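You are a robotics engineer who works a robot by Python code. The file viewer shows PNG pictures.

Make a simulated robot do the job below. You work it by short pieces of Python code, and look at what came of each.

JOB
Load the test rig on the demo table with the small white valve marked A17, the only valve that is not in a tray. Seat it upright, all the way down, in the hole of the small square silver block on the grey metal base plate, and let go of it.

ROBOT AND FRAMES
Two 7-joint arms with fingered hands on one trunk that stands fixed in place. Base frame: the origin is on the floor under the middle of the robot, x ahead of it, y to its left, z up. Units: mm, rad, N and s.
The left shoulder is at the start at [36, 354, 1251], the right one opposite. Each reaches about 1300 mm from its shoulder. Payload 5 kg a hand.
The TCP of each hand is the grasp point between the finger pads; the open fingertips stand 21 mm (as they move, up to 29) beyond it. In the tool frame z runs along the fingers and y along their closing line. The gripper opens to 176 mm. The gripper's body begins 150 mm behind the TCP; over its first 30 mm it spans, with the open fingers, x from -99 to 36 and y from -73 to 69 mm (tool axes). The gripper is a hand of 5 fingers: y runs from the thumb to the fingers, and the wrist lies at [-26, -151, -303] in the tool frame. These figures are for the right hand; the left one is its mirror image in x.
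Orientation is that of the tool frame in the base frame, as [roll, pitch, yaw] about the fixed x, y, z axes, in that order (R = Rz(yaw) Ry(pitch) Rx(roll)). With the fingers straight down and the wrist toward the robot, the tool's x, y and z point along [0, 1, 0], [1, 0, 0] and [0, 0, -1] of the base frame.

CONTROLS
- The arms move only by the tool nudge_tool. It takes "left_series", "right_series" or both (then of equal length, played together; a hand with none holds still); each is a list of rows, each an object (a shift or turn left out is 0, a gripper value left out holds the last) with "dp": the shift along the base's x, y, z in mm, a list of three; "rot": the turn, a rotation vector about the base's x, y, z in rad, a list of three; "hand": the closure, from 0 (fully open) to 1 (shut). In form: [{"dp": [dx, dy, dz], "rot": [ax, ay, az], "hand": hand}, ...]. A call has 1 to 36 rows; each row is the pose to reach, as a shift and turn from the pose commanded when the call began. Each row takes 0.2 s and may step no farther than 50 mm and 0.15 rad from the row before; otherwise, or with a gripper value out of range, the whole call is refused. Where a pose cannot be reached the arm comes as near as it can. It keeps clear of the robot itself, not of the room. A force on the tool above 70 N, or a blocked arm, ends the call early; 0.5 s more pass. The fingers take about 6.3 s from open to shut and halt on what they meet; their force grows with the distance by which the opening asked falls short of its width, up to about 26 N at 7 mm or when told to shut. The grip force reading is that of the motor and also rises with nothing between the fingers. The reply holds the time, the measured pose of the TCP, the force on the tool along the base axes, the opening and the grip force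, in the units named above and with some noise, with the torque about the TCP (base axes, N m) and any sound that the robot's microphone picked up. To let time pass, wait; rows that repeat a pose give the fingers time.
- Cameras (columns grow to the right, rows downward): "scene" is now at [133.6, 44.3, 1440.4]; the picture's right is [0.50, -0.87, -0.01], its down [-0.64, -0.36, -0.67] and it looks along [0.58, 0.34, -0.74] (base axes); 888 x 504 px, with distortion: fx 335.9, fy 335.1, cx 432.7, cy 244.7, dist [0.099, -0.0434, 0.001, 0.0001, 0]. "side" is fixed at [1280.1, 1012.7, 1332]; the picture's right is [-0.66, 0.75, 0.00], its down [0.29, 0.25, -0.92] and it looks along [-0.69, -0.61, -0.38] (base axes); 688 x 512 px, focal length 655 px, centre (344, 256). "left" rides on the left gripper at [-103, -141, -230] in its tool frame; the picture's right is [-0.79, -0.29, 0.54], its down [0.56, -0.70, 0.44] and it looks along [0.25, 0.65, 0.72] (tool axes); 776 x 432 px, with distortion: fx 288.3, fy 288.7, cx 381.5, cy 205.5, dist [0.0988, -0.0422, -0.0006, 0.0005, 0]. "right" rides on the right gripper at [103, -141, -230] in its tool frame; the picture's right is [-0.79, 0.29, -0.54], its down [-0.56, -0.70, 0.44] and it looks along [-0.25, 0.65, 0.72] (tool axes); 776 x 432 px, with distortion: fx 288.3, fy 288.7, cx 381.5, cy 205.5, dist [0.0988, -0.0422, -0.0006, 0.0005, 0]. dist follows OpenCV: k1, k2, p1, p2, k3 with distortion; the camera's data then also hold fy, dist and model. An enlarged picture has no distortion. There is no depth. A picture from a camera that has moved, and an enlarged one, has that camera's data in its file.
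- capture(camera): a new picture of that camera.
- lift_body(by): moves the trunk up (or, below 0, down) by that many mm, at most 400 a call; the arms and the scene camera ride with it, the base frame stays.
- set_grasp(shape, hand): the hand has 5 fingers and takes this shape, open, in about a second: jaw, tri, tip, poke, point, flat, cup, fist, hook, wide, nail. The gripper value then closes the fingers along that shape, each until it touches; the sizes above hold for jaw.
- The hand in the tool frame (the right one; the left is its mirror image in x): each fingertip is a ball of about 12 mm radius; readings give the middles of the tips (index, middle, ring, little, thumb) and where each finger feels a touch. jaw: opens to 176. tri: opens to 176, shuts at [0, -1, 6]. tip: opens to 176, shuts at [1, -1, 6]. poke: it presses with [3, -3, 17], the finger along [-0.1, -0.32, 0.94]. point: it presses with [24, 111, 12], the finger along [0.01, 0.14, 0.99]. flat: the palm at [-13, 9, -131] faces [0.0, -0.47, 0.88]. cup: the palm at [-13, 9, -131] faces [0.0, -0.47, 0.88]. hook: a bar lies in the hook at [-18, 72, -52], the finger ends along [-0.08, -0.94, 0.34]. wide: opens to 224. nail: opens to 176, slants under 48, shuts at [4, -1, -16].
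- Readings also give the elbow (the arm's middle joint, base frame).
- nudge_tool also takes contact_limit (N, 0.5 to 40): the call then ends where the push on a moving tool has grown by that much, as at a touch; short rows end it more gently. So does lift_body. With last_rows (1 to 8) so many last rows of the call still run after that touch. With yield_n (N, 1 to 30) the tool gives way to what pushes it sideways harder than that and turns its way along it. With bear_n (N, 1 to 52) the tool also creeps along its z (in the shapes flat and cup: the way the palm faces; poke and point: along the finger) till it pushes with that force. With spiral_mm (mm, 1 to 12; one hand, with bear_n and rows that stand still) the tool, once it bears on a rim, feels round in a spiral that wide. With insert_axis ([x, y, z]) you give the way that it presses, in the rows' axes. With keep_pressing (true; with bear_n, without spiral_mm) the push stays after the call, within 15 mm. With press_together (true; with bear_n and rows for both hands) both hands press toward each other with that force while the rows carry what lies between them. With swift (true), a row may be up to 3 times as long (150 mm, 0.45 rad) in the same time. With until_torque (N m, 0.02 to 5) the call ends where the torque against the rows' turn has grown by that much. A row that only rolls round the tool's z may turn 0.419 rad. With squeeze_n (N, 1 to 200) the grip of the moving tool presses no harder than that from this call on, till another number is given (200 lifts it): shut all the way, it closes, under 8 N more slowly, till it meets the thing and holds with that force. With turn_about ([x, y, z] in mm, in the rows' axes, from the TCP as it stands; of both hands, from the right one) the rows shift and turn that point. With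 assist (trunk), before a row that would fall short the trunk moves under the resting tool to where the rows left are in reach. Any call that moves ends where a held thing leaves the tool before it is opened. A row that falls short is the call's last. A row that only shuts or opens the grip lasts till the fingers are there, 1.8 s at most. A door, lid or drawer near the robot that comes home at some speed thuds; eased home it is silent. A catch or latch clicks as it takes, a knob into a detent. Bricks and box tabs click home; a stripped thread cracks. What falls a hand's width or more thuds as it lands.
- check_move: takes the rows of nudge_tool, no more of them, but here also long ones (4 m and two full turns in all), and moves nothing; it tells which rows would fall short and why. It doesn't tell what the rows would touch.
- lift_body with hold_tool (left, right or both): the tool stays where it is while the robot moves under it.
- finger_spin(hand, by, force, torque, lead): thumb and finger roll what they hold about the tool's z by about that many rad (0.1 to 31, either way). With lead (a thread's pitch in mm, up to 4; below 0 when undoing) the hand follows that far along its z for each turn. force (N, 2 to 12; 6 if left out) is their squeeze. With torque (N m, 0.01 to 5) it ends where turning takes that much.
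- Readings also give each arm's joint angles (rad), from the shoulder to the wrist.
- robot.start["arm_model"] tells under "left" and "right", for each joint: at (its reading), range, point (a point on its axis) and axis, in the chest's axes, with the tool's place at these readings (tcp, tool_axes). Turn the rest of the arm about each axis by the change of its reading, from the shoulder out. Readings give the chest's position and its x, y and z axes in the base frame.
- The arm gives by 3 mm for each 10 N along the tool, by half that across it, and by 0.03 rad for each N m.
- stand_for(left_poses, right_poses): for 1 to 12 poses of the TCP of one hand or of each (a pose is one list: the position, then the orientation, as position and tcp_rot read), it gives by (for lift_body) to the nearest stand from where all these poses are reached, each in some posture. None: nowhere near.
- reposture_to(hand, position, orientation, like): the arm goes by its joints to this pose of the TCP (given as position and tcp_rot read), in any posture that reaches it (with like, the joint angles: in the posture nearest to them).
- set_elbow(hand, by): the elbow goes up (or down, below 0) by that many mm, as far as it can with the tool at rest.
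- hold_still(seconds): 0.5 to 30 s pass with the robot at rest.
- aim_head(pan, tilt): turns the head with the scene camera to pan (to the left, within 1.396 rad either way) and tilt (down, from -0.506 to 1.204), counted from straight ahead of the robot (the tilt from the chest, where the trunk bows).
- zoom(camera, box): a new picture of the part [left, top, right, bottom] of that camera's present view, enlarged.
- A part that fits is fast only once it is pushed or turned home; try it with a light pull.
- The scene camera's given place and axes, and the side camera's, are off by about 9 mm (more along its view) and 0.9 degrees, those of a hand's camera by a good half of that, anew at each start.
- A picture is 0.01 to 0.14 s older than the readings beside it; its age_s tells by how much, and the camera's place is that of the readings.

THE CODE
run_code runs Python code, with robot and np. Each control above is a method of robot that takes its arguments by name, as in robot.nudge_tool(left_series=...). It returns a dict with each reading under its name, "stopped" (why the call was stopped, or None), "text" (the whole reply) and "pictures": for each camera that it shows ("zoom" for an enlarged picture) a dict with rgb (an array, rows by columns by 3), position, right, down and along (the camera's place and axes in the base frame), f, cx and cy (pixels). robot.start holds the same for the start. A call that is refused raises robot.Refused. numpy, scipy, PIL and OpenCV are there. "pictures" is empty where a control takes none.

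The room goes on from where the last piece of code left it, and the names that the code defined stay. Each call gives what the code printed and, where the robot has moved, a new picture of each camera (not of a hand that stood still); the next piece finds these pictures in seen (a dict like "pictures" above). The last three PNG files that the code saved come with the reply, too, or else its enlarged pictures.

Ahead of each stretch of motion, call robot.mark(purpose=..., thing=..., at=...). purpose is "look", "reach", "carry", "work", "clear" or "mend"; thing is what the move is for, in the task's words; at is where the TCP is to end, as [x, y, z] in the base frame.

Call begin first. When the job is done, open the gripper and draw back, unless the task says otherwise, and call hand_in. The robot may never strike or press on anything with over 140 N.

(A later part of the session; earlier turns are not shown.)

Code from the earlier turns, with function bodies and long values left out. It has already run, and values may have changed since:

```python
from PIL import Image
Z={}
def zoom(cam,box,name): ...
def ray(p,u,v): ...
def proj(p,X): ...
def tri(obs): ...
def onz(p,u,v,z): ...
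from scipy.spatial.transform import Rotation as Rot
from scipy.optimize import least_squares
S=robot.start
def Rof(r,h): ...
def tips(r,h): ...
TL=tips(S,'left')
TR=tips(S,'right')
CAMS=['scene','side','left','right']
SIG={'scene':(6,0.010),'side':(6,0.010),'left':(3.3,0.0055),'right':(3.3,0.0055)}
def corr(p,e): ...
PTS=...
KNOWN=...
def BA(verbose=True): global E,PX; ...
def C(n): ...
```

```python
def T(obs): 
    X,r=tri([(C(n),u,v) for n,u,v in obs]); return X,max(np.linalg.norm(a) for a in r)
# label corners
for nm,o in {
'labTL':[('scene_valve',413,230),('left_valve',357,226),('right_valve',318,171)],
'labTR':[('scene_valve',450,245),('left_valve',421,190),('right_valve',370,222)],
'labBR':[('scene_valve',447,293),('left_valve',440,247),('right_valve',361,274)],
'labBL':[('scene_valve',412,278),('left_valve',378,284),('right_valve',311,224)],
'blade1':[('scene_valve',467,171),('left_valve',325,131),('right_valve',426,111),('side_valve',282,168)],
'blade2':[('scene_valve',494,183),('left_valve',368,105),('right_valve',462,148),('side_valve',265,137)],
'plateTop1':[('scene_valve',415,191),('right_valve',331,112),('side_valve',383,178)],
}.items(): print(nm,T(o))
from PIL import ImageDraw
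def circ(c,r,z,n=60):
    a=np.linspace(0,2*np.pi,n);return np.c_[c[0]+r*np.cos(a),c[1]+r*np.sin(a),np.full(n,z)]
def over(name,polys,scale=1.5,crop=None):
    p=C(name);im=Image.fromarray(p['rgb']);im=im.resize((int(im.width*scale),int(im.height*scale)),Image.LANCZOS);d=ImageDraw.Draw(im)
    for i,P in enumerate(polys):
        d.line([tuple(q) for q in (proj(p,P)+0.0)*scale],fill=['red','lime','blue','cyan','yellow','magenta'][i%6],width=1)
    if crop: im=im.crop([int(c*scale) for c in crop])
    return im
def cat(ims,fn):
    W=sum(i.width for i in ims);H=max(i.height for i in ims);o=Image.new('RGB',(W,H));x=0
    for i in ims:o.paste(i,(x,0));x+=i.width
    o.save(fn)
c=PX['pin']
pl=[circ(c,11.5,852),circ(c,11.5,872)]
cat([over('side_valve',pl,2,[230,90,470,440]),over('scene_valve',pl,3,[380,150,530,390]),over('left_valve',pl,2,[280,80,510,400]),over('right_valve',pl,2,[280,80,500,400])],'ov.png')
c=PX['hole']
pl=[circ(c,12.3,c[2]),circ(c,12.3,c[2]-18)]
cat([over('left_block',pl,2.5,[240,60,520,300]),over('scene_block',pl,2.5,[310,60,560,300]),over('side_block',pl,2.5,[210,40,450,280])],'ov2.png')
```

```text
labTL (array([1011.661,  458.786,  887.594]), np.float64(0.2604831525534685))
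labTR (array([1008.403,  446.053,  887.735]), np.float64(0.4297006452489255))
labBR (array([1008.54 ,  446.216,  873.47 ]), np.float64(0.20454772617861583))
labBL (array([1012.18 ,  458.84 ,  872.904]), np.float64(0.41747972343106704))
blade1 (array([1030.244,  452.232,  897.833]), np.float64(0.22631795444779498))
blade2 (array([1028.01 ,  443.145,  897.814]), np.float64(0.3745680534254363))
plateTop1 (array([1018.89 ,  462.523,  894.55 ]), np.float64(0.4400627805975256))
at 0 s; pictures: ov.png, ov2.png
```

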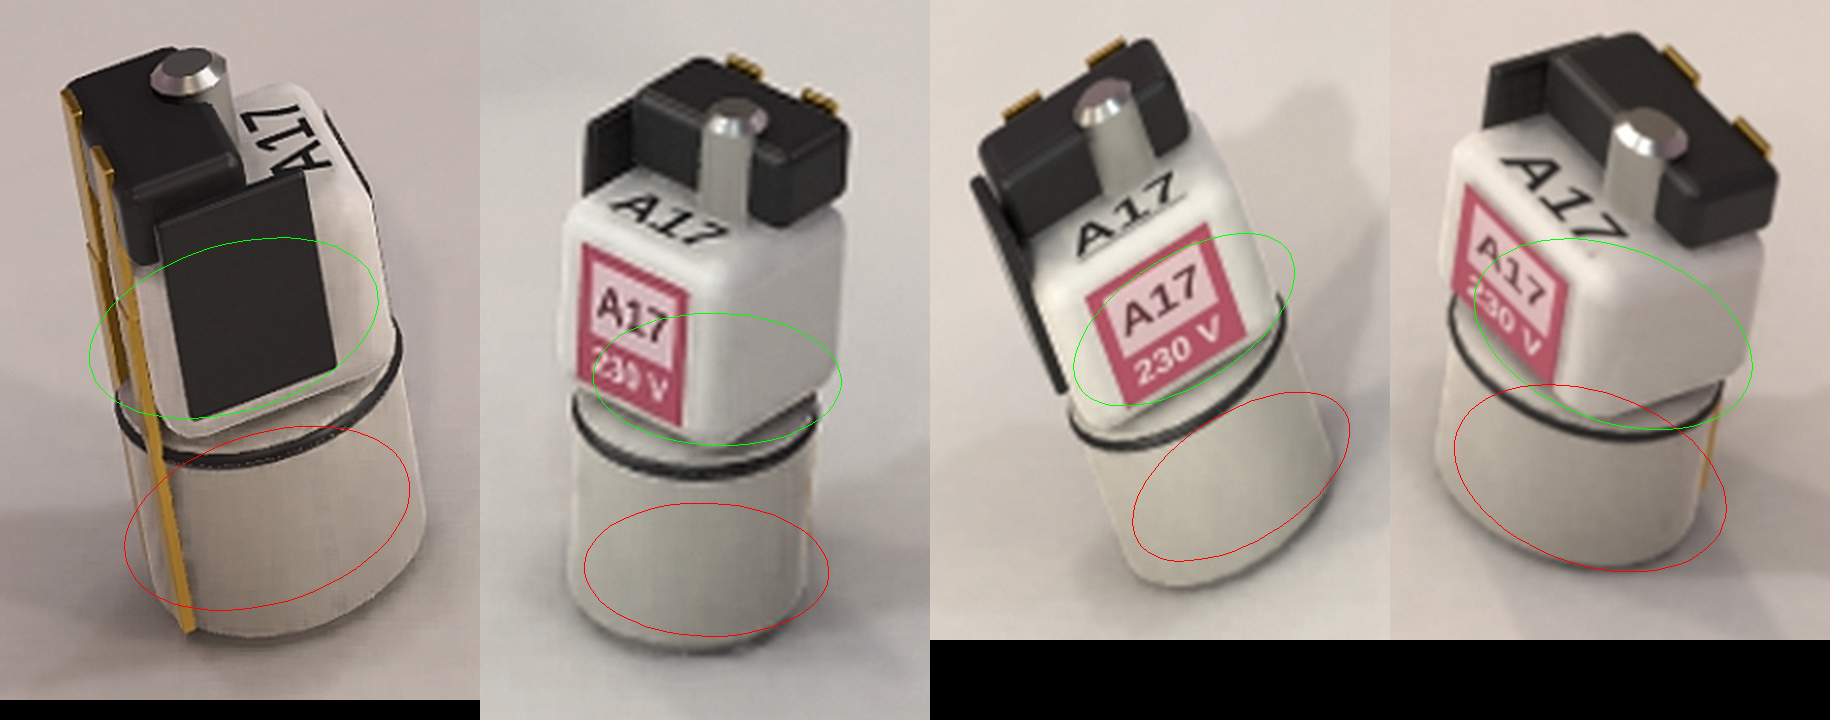

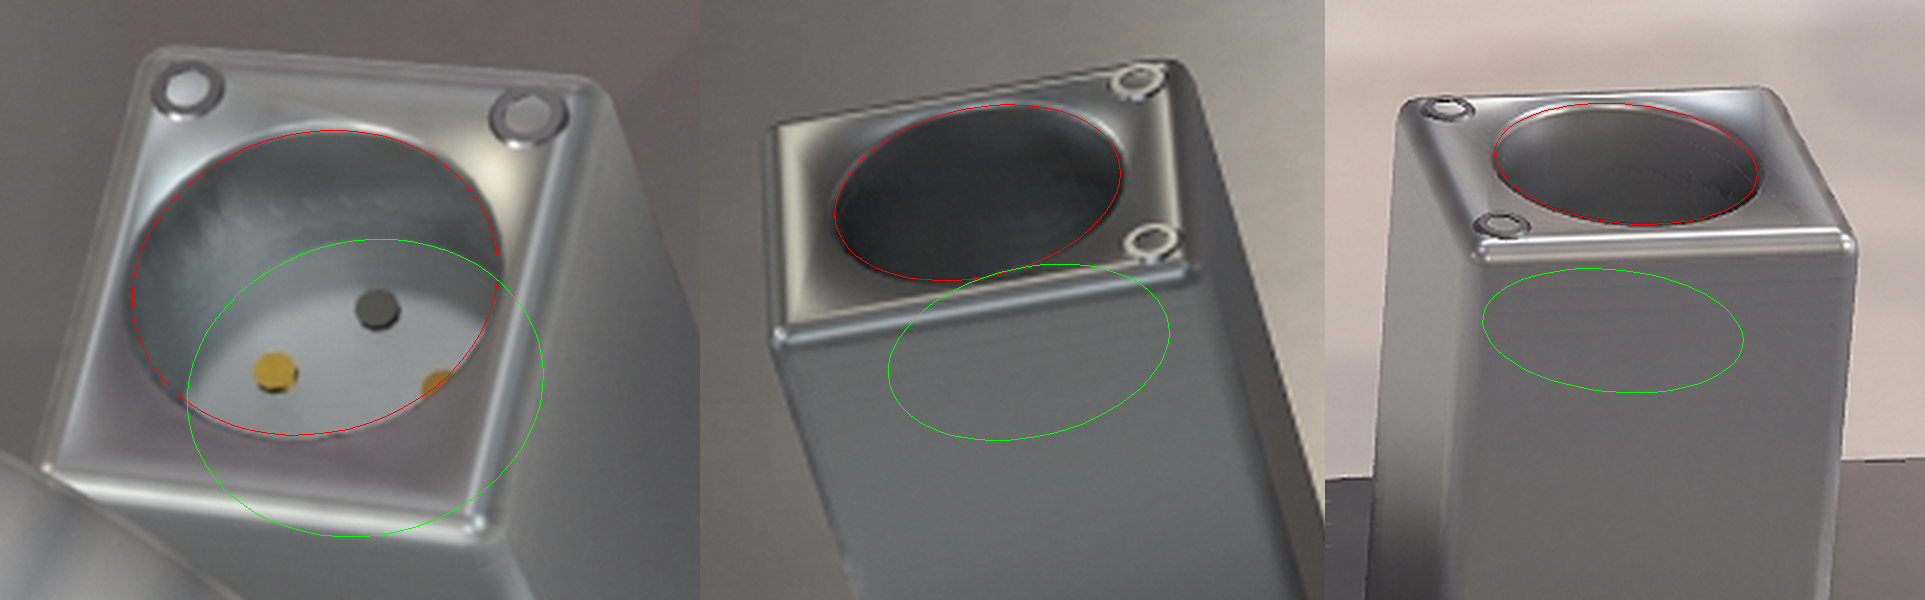

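```python
def un(pts,off,crop,s): return [((u-off)/s+crop[0],v/s+crop[1]) for u,v in pts]
ring={'side_valve':un([(116,410),(140,443),(215,463),(300,450),(370,405),(401,352)],0,(230,90),2),
'scene_valve':un([(574,405),(600,448),(690,474),(770,455),(817,405)],480,(380,150),3),
'left_valve':un([(1071,415),(1095,442),(1150,442),(1220,405),(1275,345),(1283,305)],930,(280,80),2),
'right_valve':un([(1451,320),(1480,380),(1550,423),(1630,436),(1700,413),(1722,385)],1390,(280,80),2)}
base={'side_valve':un([(200,630),(265,636),(350,610),(410,560),(425,520)],0,(230,90),2),
'scene_valve':un([(568,590),(610,633),(690,648),(760,633),(805,592)],480,(380,150),3),
'left_valve':un([(1135,565),(1190,586),(1260,560),(1320,495),(1333,460)],930,(280,80),2),
'right_valve':un([(1436,460),(1480,530),(1550,560),(1620,565),(1685,530)],1390,(280,80),2)}
def fitc(D,x0):
    f=lambda x:[np.linalg.norm(onz(C(n),u,v,x[2])[:2]-x[:2])-x[3] for n in D for u,v in D[n]]
    s=least_squares(f,x0);return s.x,np.std(s.fun)
print('ring',fitc(ring,[1020,450,870,11]));print('base',fitc(base,[1020,450,850,11]))
# hole floor
for d in (22,24,26,28):
    print(d,[round(np.linalg.norm(onz(C('left_block'),u,v,921.6-d)[:2]-PX['hole'][:2]),1) for u,v in un([(215,375),(270,315),(340,288),(420,288),(480,315)],0,(240,60),2.5)])
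# hose centre line: match left view with the scene view
hl=[(365,216),(400,192),(450,163),(500,151),(550,158),(583,182),(595,220),(588,265),(570,320),(555,365)]
hs=np.array([(385,180),(410,194),(440,203),(470,217),(486,240),(488,270),(478,300),(455,323),(420,337),(390,342)],float)
hs2=np.c_[np.interp(np.linspace(0,9,200),range(10),hs[:,0]),np.interp(np.linspace(0,9,200),range(10),hs[:,1])]
cl,cs=C('left_fingers'),C('scene_rig')
for u,v in hl:
    b=min((tri([(cl,u,v),(cs,*q)]) for q in hs2),key=lambda t:np.linalg.norm(t[1][0]));print(b[0],np.linalg.norm(b[1][0]).round(1),proj(C('side_rig'),b[0]))
print('housing tab',T([('side_rig',396,249),('scene_lhand',773,244)]), T([('side_rig',475,260),('scene_lhand',729,240)]))
```

```text
ring (array([1019.831,  450.451,  868.465,   11.253]), np.float64(0.2952753845899318))
base (array([1019.661,  450.294,  849.921,   10.924]), np.float64(0.26069706341042387))
22 [np.float64(11.9), np.float64(11.3), np.float64(10.7), np.float64(10.4), np.float64(10.3)]
24 [np.float64(12.6), np.float64(12.4), np.float64(11.8), np.float64(11.3), np.float64(10.8)]
26 [np.float64(13.4), np.float64(13.4), np.float64(12.9), np.float64(12.2), np.float64(11.4)]
28 [np.float64(14.3), np.float64(14.5), np.float64(14.0), np.float64(13.1), np.float64(12.1)]
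[713.854 925.835 821.803] 0.1 [611.078 728.478]
[648.37  821.112 917.765] 0.1 [469.417 390.397]
[ 584.711  731.784 1004.463] 0.0 [376.861 138.565]
[ 561.495  687.476 1012.963] 0.0 [322.898  89.825]
[539.069 657.867 999.331] 0.0 [292.177  86.858]
[515.797 647.727 980.505] 0.0 [292.56   99.747]
[493.79  656.825 956.265] 0.3 [319.061 128.618]
[472.282 682.148 932.86 ] 0.2 [368.177 162.741]
[444.76  720.065 917.161] 0.2 [441.152 188.087]
[423.683 749.305 911.823] 3.1 [498.739 198.093]
housing tab (array([ 743.326,  810.686, 1033.026]), np.float64(0.689515550705906)) (array([ 732.62 ,  839.725, 1033.856]), np.float64(1.0271533809978532))
at 0 s; pictures: none, as the robot has not moved
```

```python
def Rt(th,lean=0,pitch=0):
    # th: heading of tool y (deg); lean: the wrist leans toward tool +x (deg)
    t=np.radians(th);y=np.array([np.cos(t),np.sin(t),0]);z=np.array([0,0,-1.]);x=np.cross(y,z)
    return np.c_[x,y,z]@Rot.from_euler('y',-lean,degrees=True).as_matrix()@Rot.from_euler('x',pitch,degrees=True).as_matrix()
def pose(p,R): return [float(a) for a in list(p)+list(Rot.from_matrix(R).as_euler('xyz'))]
V=np.array([1019.7,450.4,891]);H=np.array([581.4,617.8,940])
print(Rt(0,20))
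for th,ln in [(76,0),(76,20),(-14,0),(-14,-25),(45,0)]:
    print('right',th,ln,robot.stand_for(right_poses=[pose(V,Rt(th,ln))])['text'],'|',robot.stand_for(right_poses=[pose(H,Rt(45,ln))])['text'])
for th,ln in [(-14,0),(-14,-30),(76,0),(-104,0),(-104,-30)]:
    print('left V',th,ln,robot.stand_for(left_poses=[pose(V,Rt(th,ln))])['text'])
for th,ln in [(-14,0),(-14,-30),(20,-30),(45,-40),(-60,0),(-90,0),(-104,0),(-120,0),(-135,0)]:
    print('left H',th,ln,robot.stand_for(left_poses=[pose(H,Rt(th,ln))])['text'])
```

```text
[[ 0.     1.     0.   ]
 [ 0.94   0.    -0.342]
 [-0.342  0.    -0.94 ]]
right 76 0 by: None | by: None
right 76 20 by: None | by: None
right -14 0 by: None | by: None
right -14 -25 by: None | by: None
right 45 0 by: None | by: None
left V -14 0 by: -200.0
left V -14 -30 by: -200.0
left V 76 0 by: -200.0
left V -104 0 by: None
left V -104 -30 by: -200.0
left H -14 0 by: 0.0
left H -14 -30 by: 0.0
left H 20 -30 by: 0.0
left H 45 -40 by: 0.0
left H -60 0 by: 0.0
left H -90 0 by: 0.0
left H -104 0 by: 0.0
left H -120 0 by: 0.0
left H -135 0 by: 0.0
at 0 s; pictures: scene, side
```

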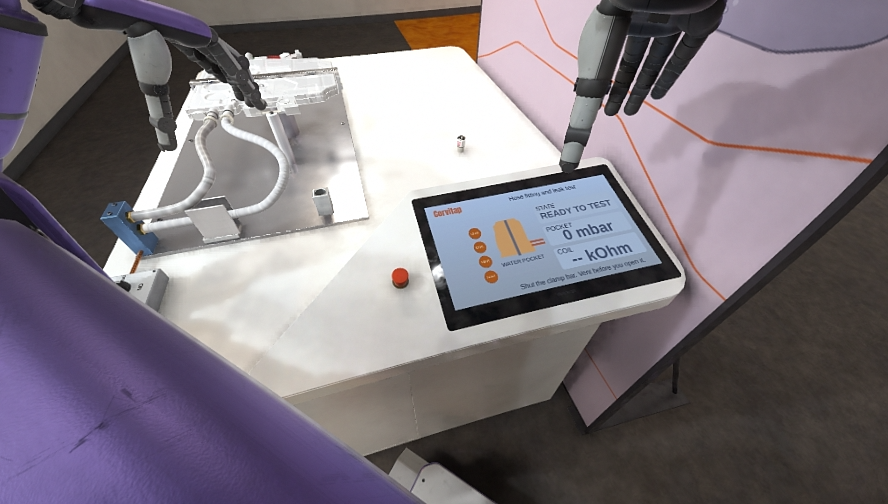

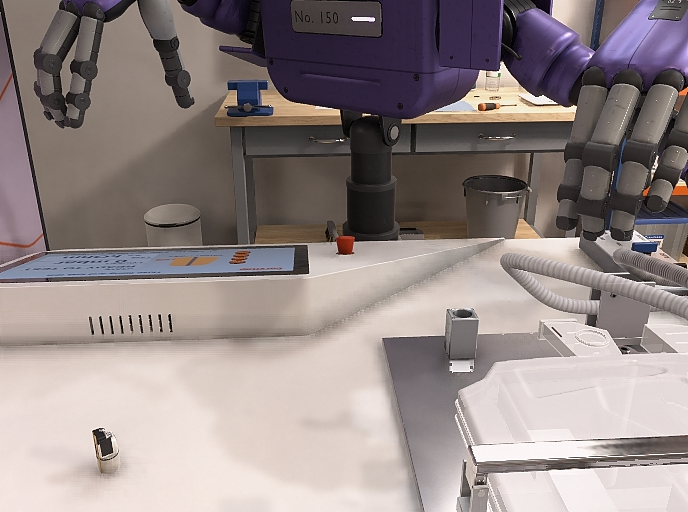

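```python
AM=S['arm_model']['left']
def fk(q,r=S,allp=False):
    R=np.eye(3);t=np.zeros(3);P=[]
    for i in range(7):
        a=np.array(AM['axis'][i]);p=np.array(AM['point'][i]);P.append(R@p+t)
        Ri=Rot.from_rotvec(a/np.linalg.norm(a)*(q[i]-AM['at'][i])).as_matrix()
        t=R@(p-Ri@p)+t;R=R@Ri
    Cc=np.array(r['chest axes']).T;c0=np.array(r['chest position'])
    X=c0+Cc@(R@np.array(AM['tcp'])+t);Rr=Cc@R@np.array(AM['tool_axes']).T
    if allp:return X,Rr,np.array(P)@Cc.T+c0
    return X,Rr
print(fk(S['left_joint angles'],allp=True))
lo,hi=np.array(AM['range']).T
def ik(p,R,q0,r=S):
    def f(q):
        X,Rr=fk(q,r);return np.r_[X-p,300*Rot.from_matrix(Rr@R.T).as_rotvec(),2*(q-q0)]
    s=least_squares(f,np.clip(q0,lo+.02,hi-.02),bounds=(lo+.01,hi-.01));return s.x,np.linalg.norm(s.fun[:6])
P0=np.array(S['left_position']);R0=Rof(S,'left')
def row(p,R,P0,R0,hand=None):
    d={'dp':[float(a) for a in np.array(p)-P0],'rot':[float(a) for a in Rot.from_matrix(R@R0.T).as_rotvec()]}
    if hand is not None:d['hand']=float(hand)
    return d
for th,ln in [(-14,0),(-14,-20),(-14,-35),(76,0),(76,20)]:
    print(th,ln,ik(V,Rt(th,ln),np.array(S['left_joint angles'])))
    print(robot.check_move(left_series=[row(V+[0,0,150],Rt(th,ln),P0,R0),row(V,Rt(th,ln),P0,R0)])['text'])
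```

```text
(array([ 489.66 ,  762.978, 1107.418]), array([[-0.001,  1.   ,  0.012],
       [ 1.   ,  0.   ,  0.002],
       [ 0.002,  0.012, -1.   ]]), array([[  36.   ,  268.5  , 1250.281],
       [  35.983,  354.2  , 1250.264],
       [  32.122,  487.511, 1182.177],
       [  47.879,  811.628, 1047.233],
       [ 147.483,  827.919, 1160.851],
       [ 335.523,  788.489, 1408.365],
       [ 369.041,  788.599, 1364.841]]))
-14 0 (array([ 1.049,  0.314, -0.179,  1.085,  0.507, -1.409, -0.215]), np.float64(0.05089944648213678))
every row is in reach
left fingertips at the last pose, as now bent (base frame): [[1112.0, 416.0, 885.0], [1119.0, 445.0, 884.0], [1127.0, 473.0, 891.0], [1131.0, 500.0, 923.0], [919.0, 475.0, 887.0]]
-14 -20 (array([ 0.997,  0.303, -0.34 ,  1.246,  0.242, -1.399, -0.173]), np.float64(0.043528221043808664))
every row is in reach
left fingertips at the last pose, as now bent (base frame): [[1113.0, 418.0, 882.0], [1119.0, 446.0, 891.0], [1126.0, 470.0, 908.0], [1127.0, 485.0, 947.0], [920.0, 476.0, 887.0]]
-14 -35 (array([ 0.963,  0.288, -0.459,  1.31 ,  0.021, -1.388, -0.156]), np.float64(0.04414848719057277))
every row is in reach
left fingertips at the last pose, as now bent (base frame): [[1113.0, 421.0, 880.0], [1119.0, 445.0, 896.0], [1125.0, 464.0, 919.0], [1123.0, 469.0, 960.0], [920.0, 477.0, 887.0]]
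76 0 (array([ 1.259,  0.093, -0.412,  0.721, -0.227, -1.769,  1.366]), np.float64(0.10637953479114137))
every row is in reach
left fingertips at the last pose, as now bent (base frame): [[1052.0, 545.0, 885.0], [1023.0, 552.0, 884.0], [995.0, 560.0, 891.0], [968.0, 563.0, 923.0], [993.0, 352.0, 887.0]]
76 20 (array([ 0.972,  0.154, -0.279,  1.228, -0.289, -1.691,  1.47 ]), np.float64(0.05767570083198617))
every row is in reach
left fingertips at the last pose, as now bent (base frame): [[1053.0, 545.0, 889.0], [1026.0, 551.0, 878.0], [998.0, 559.0, 875.0], [962.0, 565.0, 895.0], [995.0, 352.0, 887.0]]
at 0 s; pictures: scene, side
```

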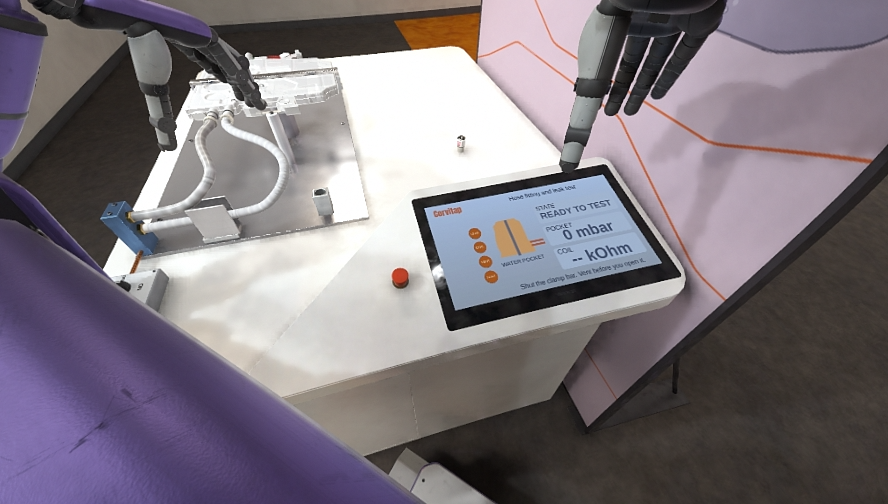

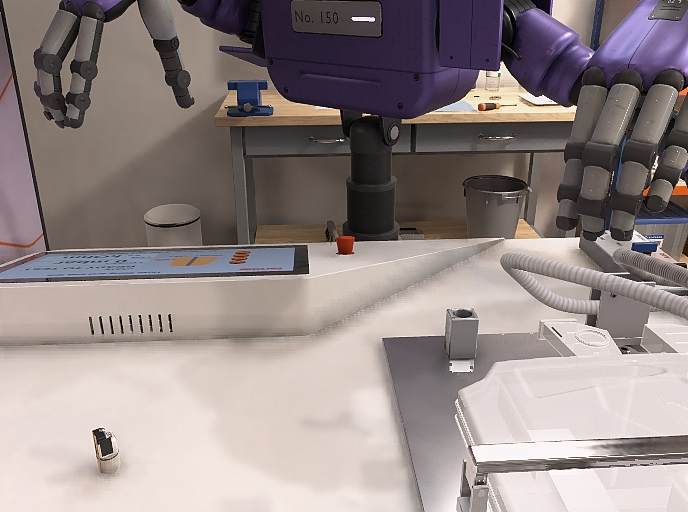

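```python
robot.mark(purpose='reach',thing='small white valve A17',at=[1020,450,891])
r=robot.set_grasp(shape='tip',hand='left');print(r['text'])
zoom('scene',[100,0,320,170],'scene_h1');zoom('side',[500,20,688,260],'side_h1');r1=r
```

```text
clock: 0.9
left_position: [505.2, 763.5, 1100.5]
left_tcp_rot: [-3.138, -0.002, 1.575]
left_force: [-0.1, -0.1, 0.4]
left_ft_torque: [0.04, -0.04, 0.03]
left_opening: 168.3
left_finger_force: 0.0
left_shape: tip
left_fingertips: [[-0.9, 100.0, 5.0], [15.8, -5.7, -73.9], [43.8, -12.4, -93.1], [64.8, -16.8, -96.7], [0.0, -100.7, 4.4]]
left_joint angles: [0.007, 1.098, 0.885, 2.08, 1.304, -1.834, 0.133]
left_elbow: [48.8, 808.3, 1049.1]
right_position: [721.2, 87.6, 1158.8]
right_tcp_rot: [-3.139, 0.002, 1.571]
right_force: [-0.1, 0.4, 0.5]
right_ft_torque: [0.01, -0.01, 0.01]
right_opening: 175.2
right_finger_force: 0.1
right_shape: jaw
right_fingertips: [[11.9, 99.6, 6.9], [-18.8, 100.3, 7.0], [-48.0, 101.3, -0.1], [-75.2, 97.9, -32.3], [0.0, -100.8, 3.6]]
right_joint angles: [2.014, 0.161, -1.543, 1.682, -1.848, 1.585, -1.625]
right_elbow: [500.8, -400.3, 1438.0]
trunk travel left (down, up): [-410.0, 391.0]
chest position: [33.8, 0.2, 1251.0]
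chest axes: [[0.9969, 0.0001, -0.0792], [-0.0002, 1.0, -0.0001], [0.0792, 0.0001, 0.9969]]
head pan, tilt: [0.52, 0.819]
scene_h1 (505, 888, 3) {'position': array([ 133.5,   44.2, 1440.4]), 'right': array([ 0.497, -0.868, -0.007]), 'down': array([-0.643, -0.363, -0.674]), 'along': array([ 0.583,  0.34 , -0.738]), 'f': 1032.5, 'cx': 1096.1, 'cy': 724.0, 'age_s': 0.028}
side_h1 (512, 688, 3) {'position': array([1280.1, 1012.7, 1332. ]), 'right': array([-0.663,  0.748,  0.   ]), 'down': array([ 0.287,  0.254, -0.924]), 'along': array([-0.691, -0.613, -0.383]), 'f': 1396.9, 'cx': -45.9, 'cy': 503.5, 'age_s': 0.017}
at 1 s; pictures: scene, left, side, scene_h1.png, side_h1.png
```

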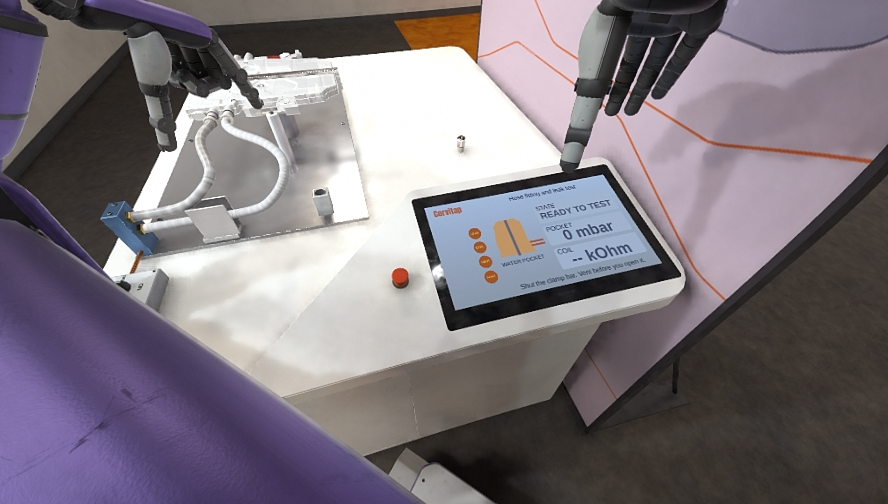

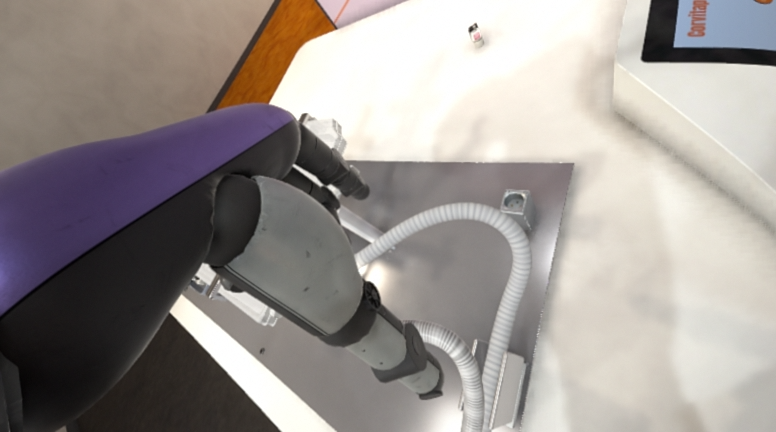

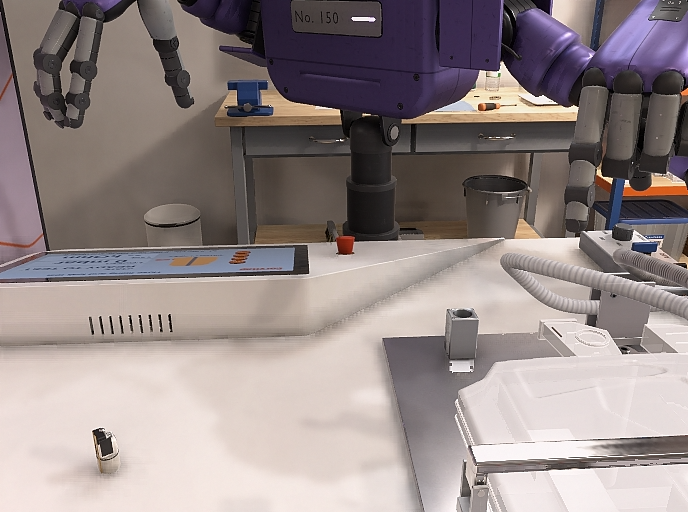

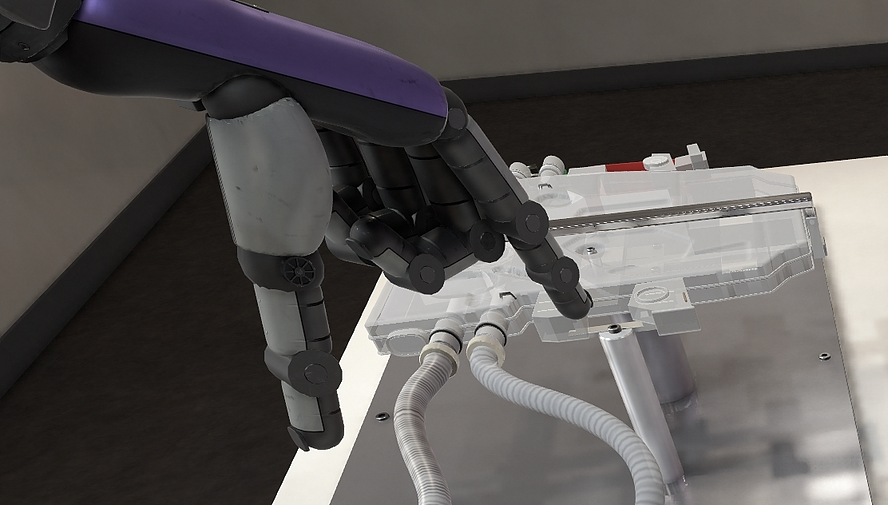

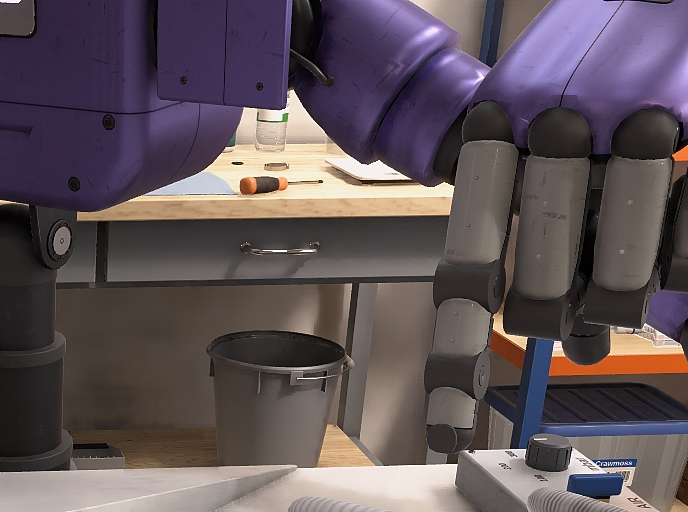

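```python
P1=np.array(r1['left_position']);R1=Rof(r1,'left')
def ontx(n,u,v,x,P,R):
    o,d=ray(C(n),u,v);o=R.T@(o-P);d=R.T@d;return o+d*(x-o[0])/d[0]
for nm,u,v,x in [('iMCP',456,120,-28),('iPIP',533,222,-22),('iDIP',566,277,-16),('itip',574,301,-1),('mPIP',487,242,3),('mDIP',428,275,3),('mtip',372,237,16),('tMCP',300,271,-22),('tIP',315,374,-16),('ttip',318,425,0),('tCMC',250,105,-10)]:
    print(nm,ontx('scene_h1',u,v,x,P1,R1))
hose=np.array([[648,821,1010],[610,775,1008],[584.7,731.8,1010],[561.5,687.5,1013],[539,658,999],[516,648,980],[494,657,956],[472,682,933],[445,720,917]])
# refine with scene+side rays
ss=np.array([(688,195),(600,160),(500,134),(400,110),(330,92),(290,88)],float)
ss2=np.c_[np.interp(np.linspace(0,5,300),range(6),ss[:,0]),np.interp(np.linspace(0,5,300),range(6),ss[:,1])]
csd=C('side_rig')
for q in hs[:6]:
    b=min((tri([(cs,*q),(csd,*w)]) for w in ss2),key=lambda t:np.linalg.norm(t[1][0]));print(b[0],np.linalg.norm(b[1][0]).round(1),proj(cl,b[0]))
for q in hl[:5]:
    b=min((tri([(cl,*q),(csd,*w)]) for w in ss2),key=lambda t:np.linalg.norm(t[1][0]));print(b[0],np.linalg.norm(b[1][0]).round(1),proj(cs,b[0]))
```

```text
iMCP [ -28.      55.003 -133.532]
iPIP [-22.     82.412 -62.728]
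iDIP [-16.     94.758 -19.147]
itip [ -1.    103.449   5.376]
mPIP [  3.     59.731 -52.658]
mDIP [  3.     11.483 -48.639]
mtip [ 16.     -4.329 -76.137]
tMCP [-22.    -69.831 -87.474]
tIP [-16.    -90.213 -31.604]
ttip [  0.    -98.713   3.255]
tCMC [ -10.     -43.963 -164.698]
[ 580.552  881.333 1020.49 ] 0.1 [316.49  243.525]
[ 571.592  820.657 1021.123] 0.0 [367.286 219.095]
[ 575.069  768.788 1021.131] 0.0 [411.562 186.236]
[ 573.001  714.371 1018.397] 0.1 [464.843 155.792]
[ 556.418  674.13  1007.793] 0.0 [518.769 149.137]
[527.043 649.368 991.732] 1.4 [569.984 167.12 ]
[ 574.839  821.405 1022.528] 0.2 [411.205 191.702]
[ 576.073  780.651 1022.096] 0.0 [433.839 199.55 ]
[ 574.479  728.549 1019.437] 0.0 [462.489 212.676]
[ 561.863  687.599 1012.246] 0.1 [480.226 231.584]
[539.397 657.928 998.618] 0.1 [487.495 257.393]
at 1 s; pictures: none, as the robot has not moved
```

```python
hose=np.array([[580,881,1020],[574,821,1022],[576,780,1022],[574.5,728.5,1019.4],[561.7,687.5,1012.6],[539,658,999],[516,648,980.5],[494,657,956],[472,682,933],[445,720,917]])
def dens(P,n=8):
    P=np.array(P,float);return np.vstack([np.linspace(P[i],P[i+1],n) for i in range(len(P)-1)])
HP=dens(hose)
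hand=np.vstack([dens(x) for x in [
[(-12,55,-133,17),(-6,60,-57,16),(-3,44,-16,15),(-1,30,5,12)],
[(-5,-40,-165,30),(0,-42,-85,24),(0,-44,-27,19),(0,-30,5,12)],
[(18,55,-133,17),(17,60,-53,17),(16,11,-49,16),(16,-6,-74,12)],
[(48,52,-135,17),(46,58,-60,17),(45,8,-65,16),(44,-12,-93,12)],
[(78,45,-150,17),(75,48,-78,17),(70,5,-75,16),(65,-17,-97,12)],
[(30,30,-165,45),(26,-151,-303,50)]]])
def clear(p,R):
    W=p+hand[:,:3]@R.T;D=np.linalg.norm(W[:,None]-HP[None],axis=2)-hand[:,3:4]-13;return D.min()
print('      ',[0,-15,-20,-25,-30,-35,-40])
for th in range(-120,91,15): print(th,[int(min(clear(H+[0,0,dz-2],Rt(th,ln)) for dz in (0,20,40,60))) for ln in (0,-15,-20,-25,-30,-35,-40)])
```

```text
[0, -15, -20, -25, -30, -35, -40]
-120 [16, -5, -12, -19, -26, -31, -30]
-105 [5, -12, -18, -24, -29, -32, -29]
-90 [-3, -18, -22, -27, -32, -33, -31]
-75 [-11, -21, -24, -28, -28, -29, -30]
-60 [-16, -21, -21, -20, -20, -19, -19]
-45 [-19, -15, -15, -14, -13, -12, -12]
-30 [-15, -8, -7, -6, -4, -3, -2]
-15 [-7, 0, 1, 3, 5, 6, 7]
0 [-9, 7, 12, 14, 14, 14, 13]
15 [-22, 0, 8, 16, 21, 21, 21]
30 [-27, -2, 6, 14, 22, 29, 28]
45 [-25, -7, 1, 9, 18, 26, 35]
60 [-21, -9, -4, 2, 10, 17, 25]
75 [-26, -19, -14, -8, -2, 4, 10]
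90 [-25, -28, -25, -19, -14, -9, -4]
at 1 s; pictures: none, as the robot has not moved
```

```python
RG=Rt(-14.2,-30);RH=Rt(22,-30)
rows=[row([640,620,1110],Rt(-5,-10),P0,R0),row(V+[0,0,80],RG,P0,R0),row(V,RG,P0,R0),row(V+[0,0,100],RG,P0,R0),row([700,540,1010],Rt(12,-30),P0,R0),row(H+[0,0,50],RH,P0,R0),row(H,RH,P0,R0)]
print(robot.check_move(left_series=rows)['text'])
acc=[]
for i in range(6):
    p=robot.zoom(camera='left',box=[498,186,534,216])['pictures']['zoom'];acc.append(p['rgb'].astype(float))
p['rgb']=np.clip((np.mean(acc,0)-60)*2.0,0,255).astype(np.uint8);Z['left_b2']=p
c=PX['hole']
over('left_b2',[circ(c,12.5,c[2])],2).save('ov2.png')
```

```text
every row is in reach
left fingertips at the last pose, as now bent (base frame): [[671.0, 657.0, 935.0], [584.0, 590.0, 1019.0], [571.0, 604.0, 1045.0], [565.0, 614.0, 1065.0], [484.0, 581.0, 936.0]]
at 4 s; pictures: scene, side, ov2.png
```

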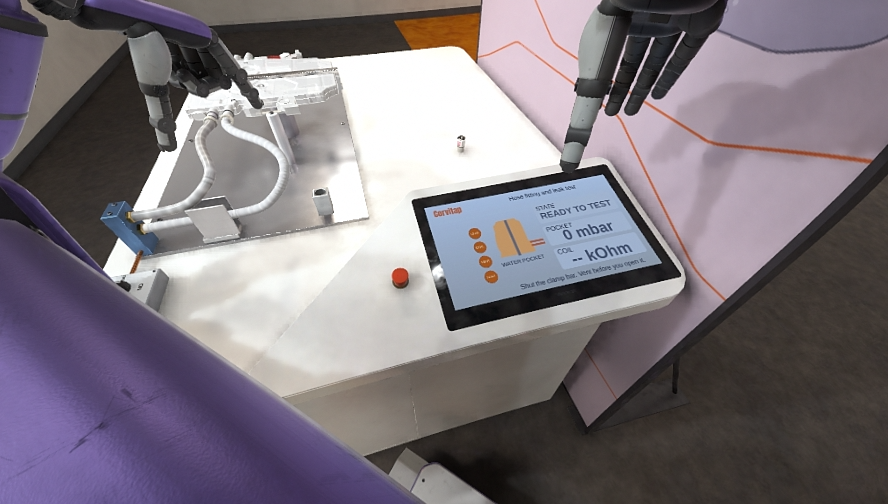

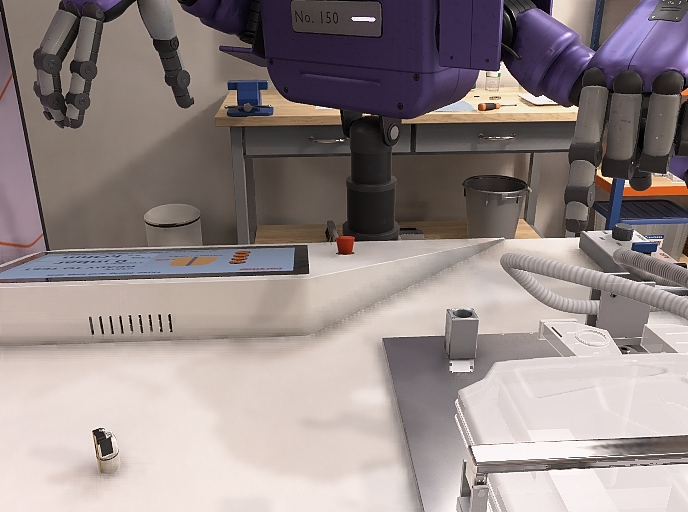

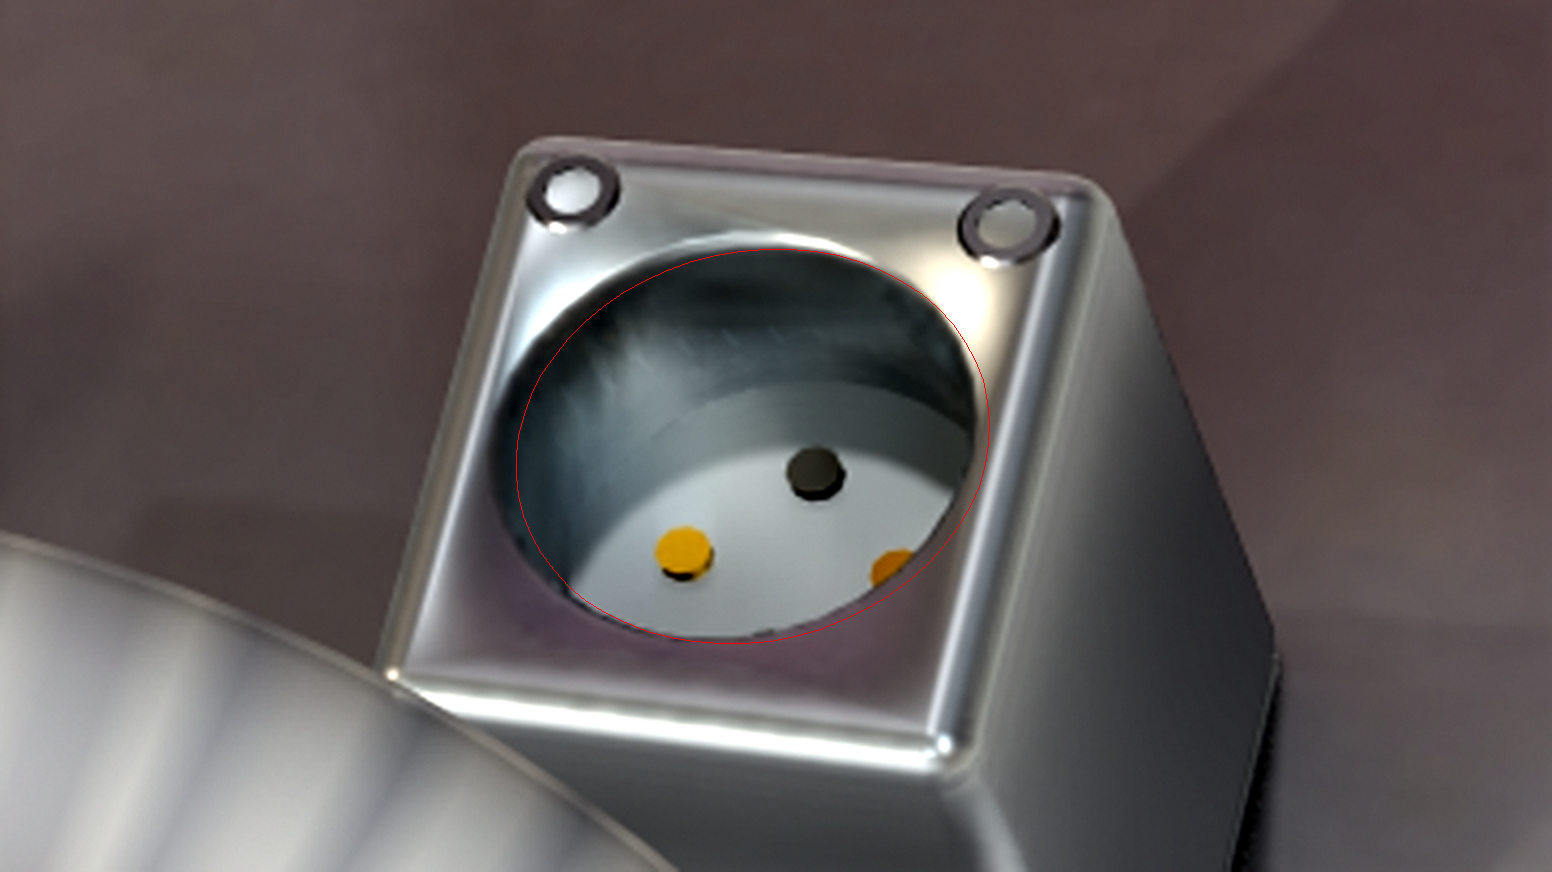

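```python
p=C('left_b2');m=onz(p,734/2,442/2,921.6)
for d in (16,18,20,22,24): print(d,onz(p,791/2,563/2,921.6-d)-m,[round(float(np.linalg.norm((onz(p,u/2,v/2,921.6-d)-m)[:2])),1) for u,v in [(570,585),(640,495),(730,452),(870,452),(950,492)]],[round(float(np.linalg.norm((onz(p,u/2,v/2,921.6-d)-m)[:2])),1) for u,v in [(640,440),(740,390),(830,381),(920,400)]])
from scipy.interpolate import CubicSpline, PchipInterpolator
CMD={'p':P0.copy(),'R':Rt(0,0)}
def path(W,step=38,astep=0.1):
    # W: rows of x,y,z,heading,lean ; smooth eased path
    W=np.array(W,float);s=np.r_[0,np.cumsum(np.linalg.norm(np.diff(W[:,:3],axis=0),axis=1))]
    f=PchipInterpolator(s,W)
    for n in range(2,37):
        t=np.linspace(0,1,n+1);e=0.35*t+0.65*(3*t*t-2*t**3);Q=f(e*s[-1])
        if np.linalg.norm(np.diff(Q[:,:3],axis=0),axis=1).max()<step and np.radians(np.linalg.norm(np.diff(Q[:,3:],axis=0),axis=1)).max()<astep:break
    return Q[1:]
def brief(r):
    print({k:v for k,v in r.items() if k.startswith('left') or k in('stopped','clock','chest position') or 'sound' in k})
def go(Q,hand=None,**kw):
    global r
    rows=[row(q[:3],Rt(*q[3:]),CMD['p'],CMD['R'],None if hand is None else (hand if np.isscalar(hand) else hand[i])) for i,q in enumerate(Q)]
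    r=robot.nudge_tool(left_series=rows,**kw)
    CMD['p']=np.array(Q[-1][:3],float);CMD['R']=Rt(*Q[-1][3:])
    if r['stopped']: CMD['p']=np.array(r['left_position']);print(r['text'])
    else: brief(r)
    print('pos err',np.array(r['left_position'])-Q[-1][:3],'rot err',Rot.from_matrix(Rof(r,'left')@CMD['R'].T).as_rotvec())
    return r
G=np.array([1019.7,450.4,885])-RG@np.array([-0.5,0,5]);print(G)
Q=path([[*P0,0,0],[640,640,1112,-4,-9],[860,500,1065,-11,-24],[G[0]-15,G[1]+2,975,-14.2,-30],[G[0],G[1],935,-14.2,-30]]);print(len(Q))
robot.mark(purpose='reach',thing='small white valve A17',at=[float(a) for a in G])
r=go(Q,hand=np.minimum(0.72,np.arange(1,len(Q)+1)*0.72/(len(Q)-2)))
```

```text
16 [ -0.02    0.061 -16.   ] [12.2, 9.8, 8.3, 8.0, 9.3] [12.2, 11.9, 11.9, 12.1]
18 [  1.013  -0.15  -18.   ] [12.6, 10.7, 9.4, 8.7, 9.5] [13.2, 13.1, 12.8, 12.8]
20 [  2.046  -0.362 -20.   ] [13.2, 11.7, 10.5, 9.5, 9.7] [14.3, 14.2, 13.8, 13.5]
22 [  3.08   -0.574 -22.   ] [13.7, 12.6, 11.5, 10.3, 10.1] [15.3, 15.3, 14.8, 14.3]
24 [  4.113  -0.786 -24.   ] [14.4, 13.6, 12.6, 11.2, 10.6] [16.4, 16.4, 15.9, 15.1]
[1019.193  448.396  889.58 ]
24
{'stopped': None, 'clock': 10.2, 'left_position': [1001.2, 450.3, 971.1], 'left_tcp_rot': [3.136, -0.523, 1.322], 'left_force': [-0.3, 0.1, -0.7], 'left_ft_torque': [-0.02, -0.02, 0.01], 'left_opening': 48.7, 'left_finger_force': 0.0, 'left_shape': 'tip', 'left_fingertips': [[-1.7, 37.4, 6.6], [15.5, -7.5, -82.0], [43.0, -12.1, -97.4], [63.7, -14.0, -108.5], [0.1, -38.0, 5.3]], 'left_joint angles': [-1.127, 2.531, 0.969, 1.447, 1.07, -0.948, 0.675], 'left_elbow': [438.6, 616.6, 1389.8], 'left hand out of reach, approached as far as the arm can': 'row 22 (row 22: joint 1, 2 at its end (1 is at the shoulder); short by 10.0 mm and 0.0 rad)', "left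 joints allow a turn about the tool's z of": [0.349, 0.0], 'chest position': [34.3, 0.2, 1250.9]}
pos err [-17.993   1.904  36.1  ] rot err [-0.002 -0.005 -0.004]
at 10 s; pictures: scene, left, side
```

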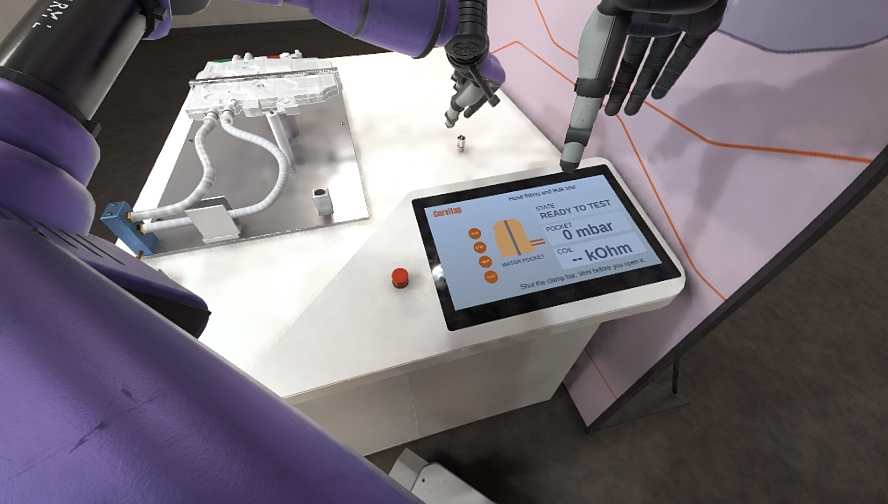

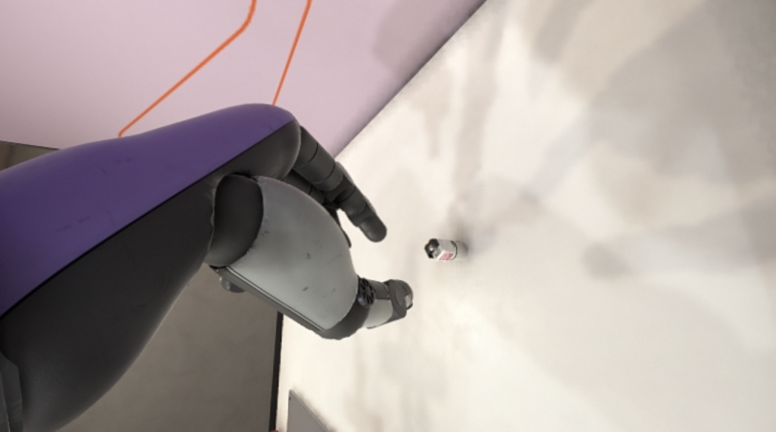

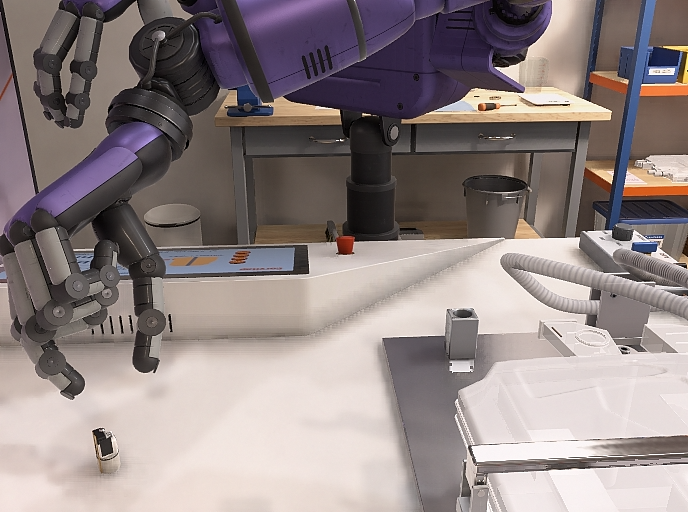

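```python
print(r['text'])
r2=r
CMD['p']=np.array(r['left_position']);CMD['R']=Rof(r,'left')
print(robot.check_move(left_series=[row(G+[0,0,45],RG,CMD['p'],CMD['R']),row(G,RG,CMD['p'],CMD['R'])])['text'])
zoom('left',[350,195,490,325],'left_v2');zoom('side',[20,320,190,490],'side_v2');zoom('scene',[425,85,495,160],'scene_v2');
```

```text
clock: 10.2
left_position: [1001.2, 450.3, 971.1]
left_tcp_rot: [3.136, -0.523, 1.322]
left_force: [-0.3, 0.1, -0.7]
left_ft_torque: [-0.02, -0.02, 0.01]
left_opening: 48.7
left_finger_force: 0.0
left_shape: tip
left_fingertips: [[-1.7, 37.4, 6.6], [15.5, -7.5, -82.0], [43.0, -12.1, -97.4], [63.7, -14.0, -108.5], [0.1, -38.0, 5.3]]
left_joint angles: [-1.127, 2.531, 0.969, 1.447, 1.07, -0.948, 0.675]
left_elbow: [438.6, 616.6, 1389.8]
left hand out of reach, approached as far as the arm can: row 22 (row 22: joint 1, 2 at its end (1 is at the shoulder); short by 10.0 mm and 0.0 rad)
right_position: [721.3, 87.6, 1158.7]
right_tcp_rot: [-3.141, 0.002, 1.571]
right_force: [-0.2, 0.1, 0.2]
right_ft_torque: [-0.02, -0.02, -0.04]
right_opening: 175.2
right_finger_force: 0.0
right_shape: jaw
right_fingertips: [[11.9, 99.6, 6.9], [-18.8, 100.3, 7.0], [-48.0, 101.3, -0.1], [-75.2, 97.9, -32.3], [0.0, -100.8, 3.6]]
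right_joint angles: [2.014, 0.161, -1.543, 1.684, -1.848, 1.585, -1.625]
right_elbow: [498.1, -398.0, 1437.4]
left joints allow a turn about the tool's z of: [0.349, 0.0]
trunk travel left (down, up): [-410.0, 391.0]
chest position: [34.3, 0.2, 1250.9]
chest axes: [[0.9968, 0.0001, -0.0797], [-0.0001, 1.0, -0.0001], [0.0797, 0.0001, 0.9968]]
head pan, tilt: [0.52, 0.819]
left hand would fall short: row 1, 2 (row 1: joint 1, 2 at its end (1 is at the shoulder); short by 36.0 mm and 0.0 rad; another posture of the arm reaches the last pose; with assist the robot looks for a place from which the rows are in reach)
left fingertips at the last pose, as now bent (base frame): [[1057.0, 443.0, 883.0], [1007.0, 424.0, 968.0], [1006.0, 441.0, 995.0], [1007.0, 454.0, 1015.0], [984.0, 461.0, 885.0]]
left_v2 (436, 776, 3) {'position': array([ 814.6,  287.7, 1118.6]), 'right': array([-0.377, -0.333, -0.864]), 'down': array([-0.505,  0.856, -0.109]), 'along': array([ 0.776,  0.396, -0.491]), 'f': 982.0, 'cx': 259.2, 'cy': 35.7, 'age_s': 0.02}
side_v2 (512, 688, 3) {'position': array([1280.1, 1012.7, 1332. ]), 'right': array([-0.663,  0.748,  0.   ]), 'down': array([ 0.287,  0.254, -0.924]), 'along': array([-0.691, -0.613, -0.383]), 'f': 1972.1, 'cx': 1036.0, 'cy': -192.8, 'age_s': 0.021}
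scene_v2 (505, 888, 3) {'position': array([ 133.9,   44.2, 1440.3]), 'right': array([ 0.497, -0.868, -0.007]), 'down': array([-0.643, -0.363, -0.674]), 'along': array([ 0.583,  0.34 , -0.738]), 'f': 2323.7, 'cx': 256.9, 'cy': 1087.4, 'age_s': 0.016}
at 10 s; pictures: scene, side, left_v2.png, side_v2.png, scene_v2.png
```

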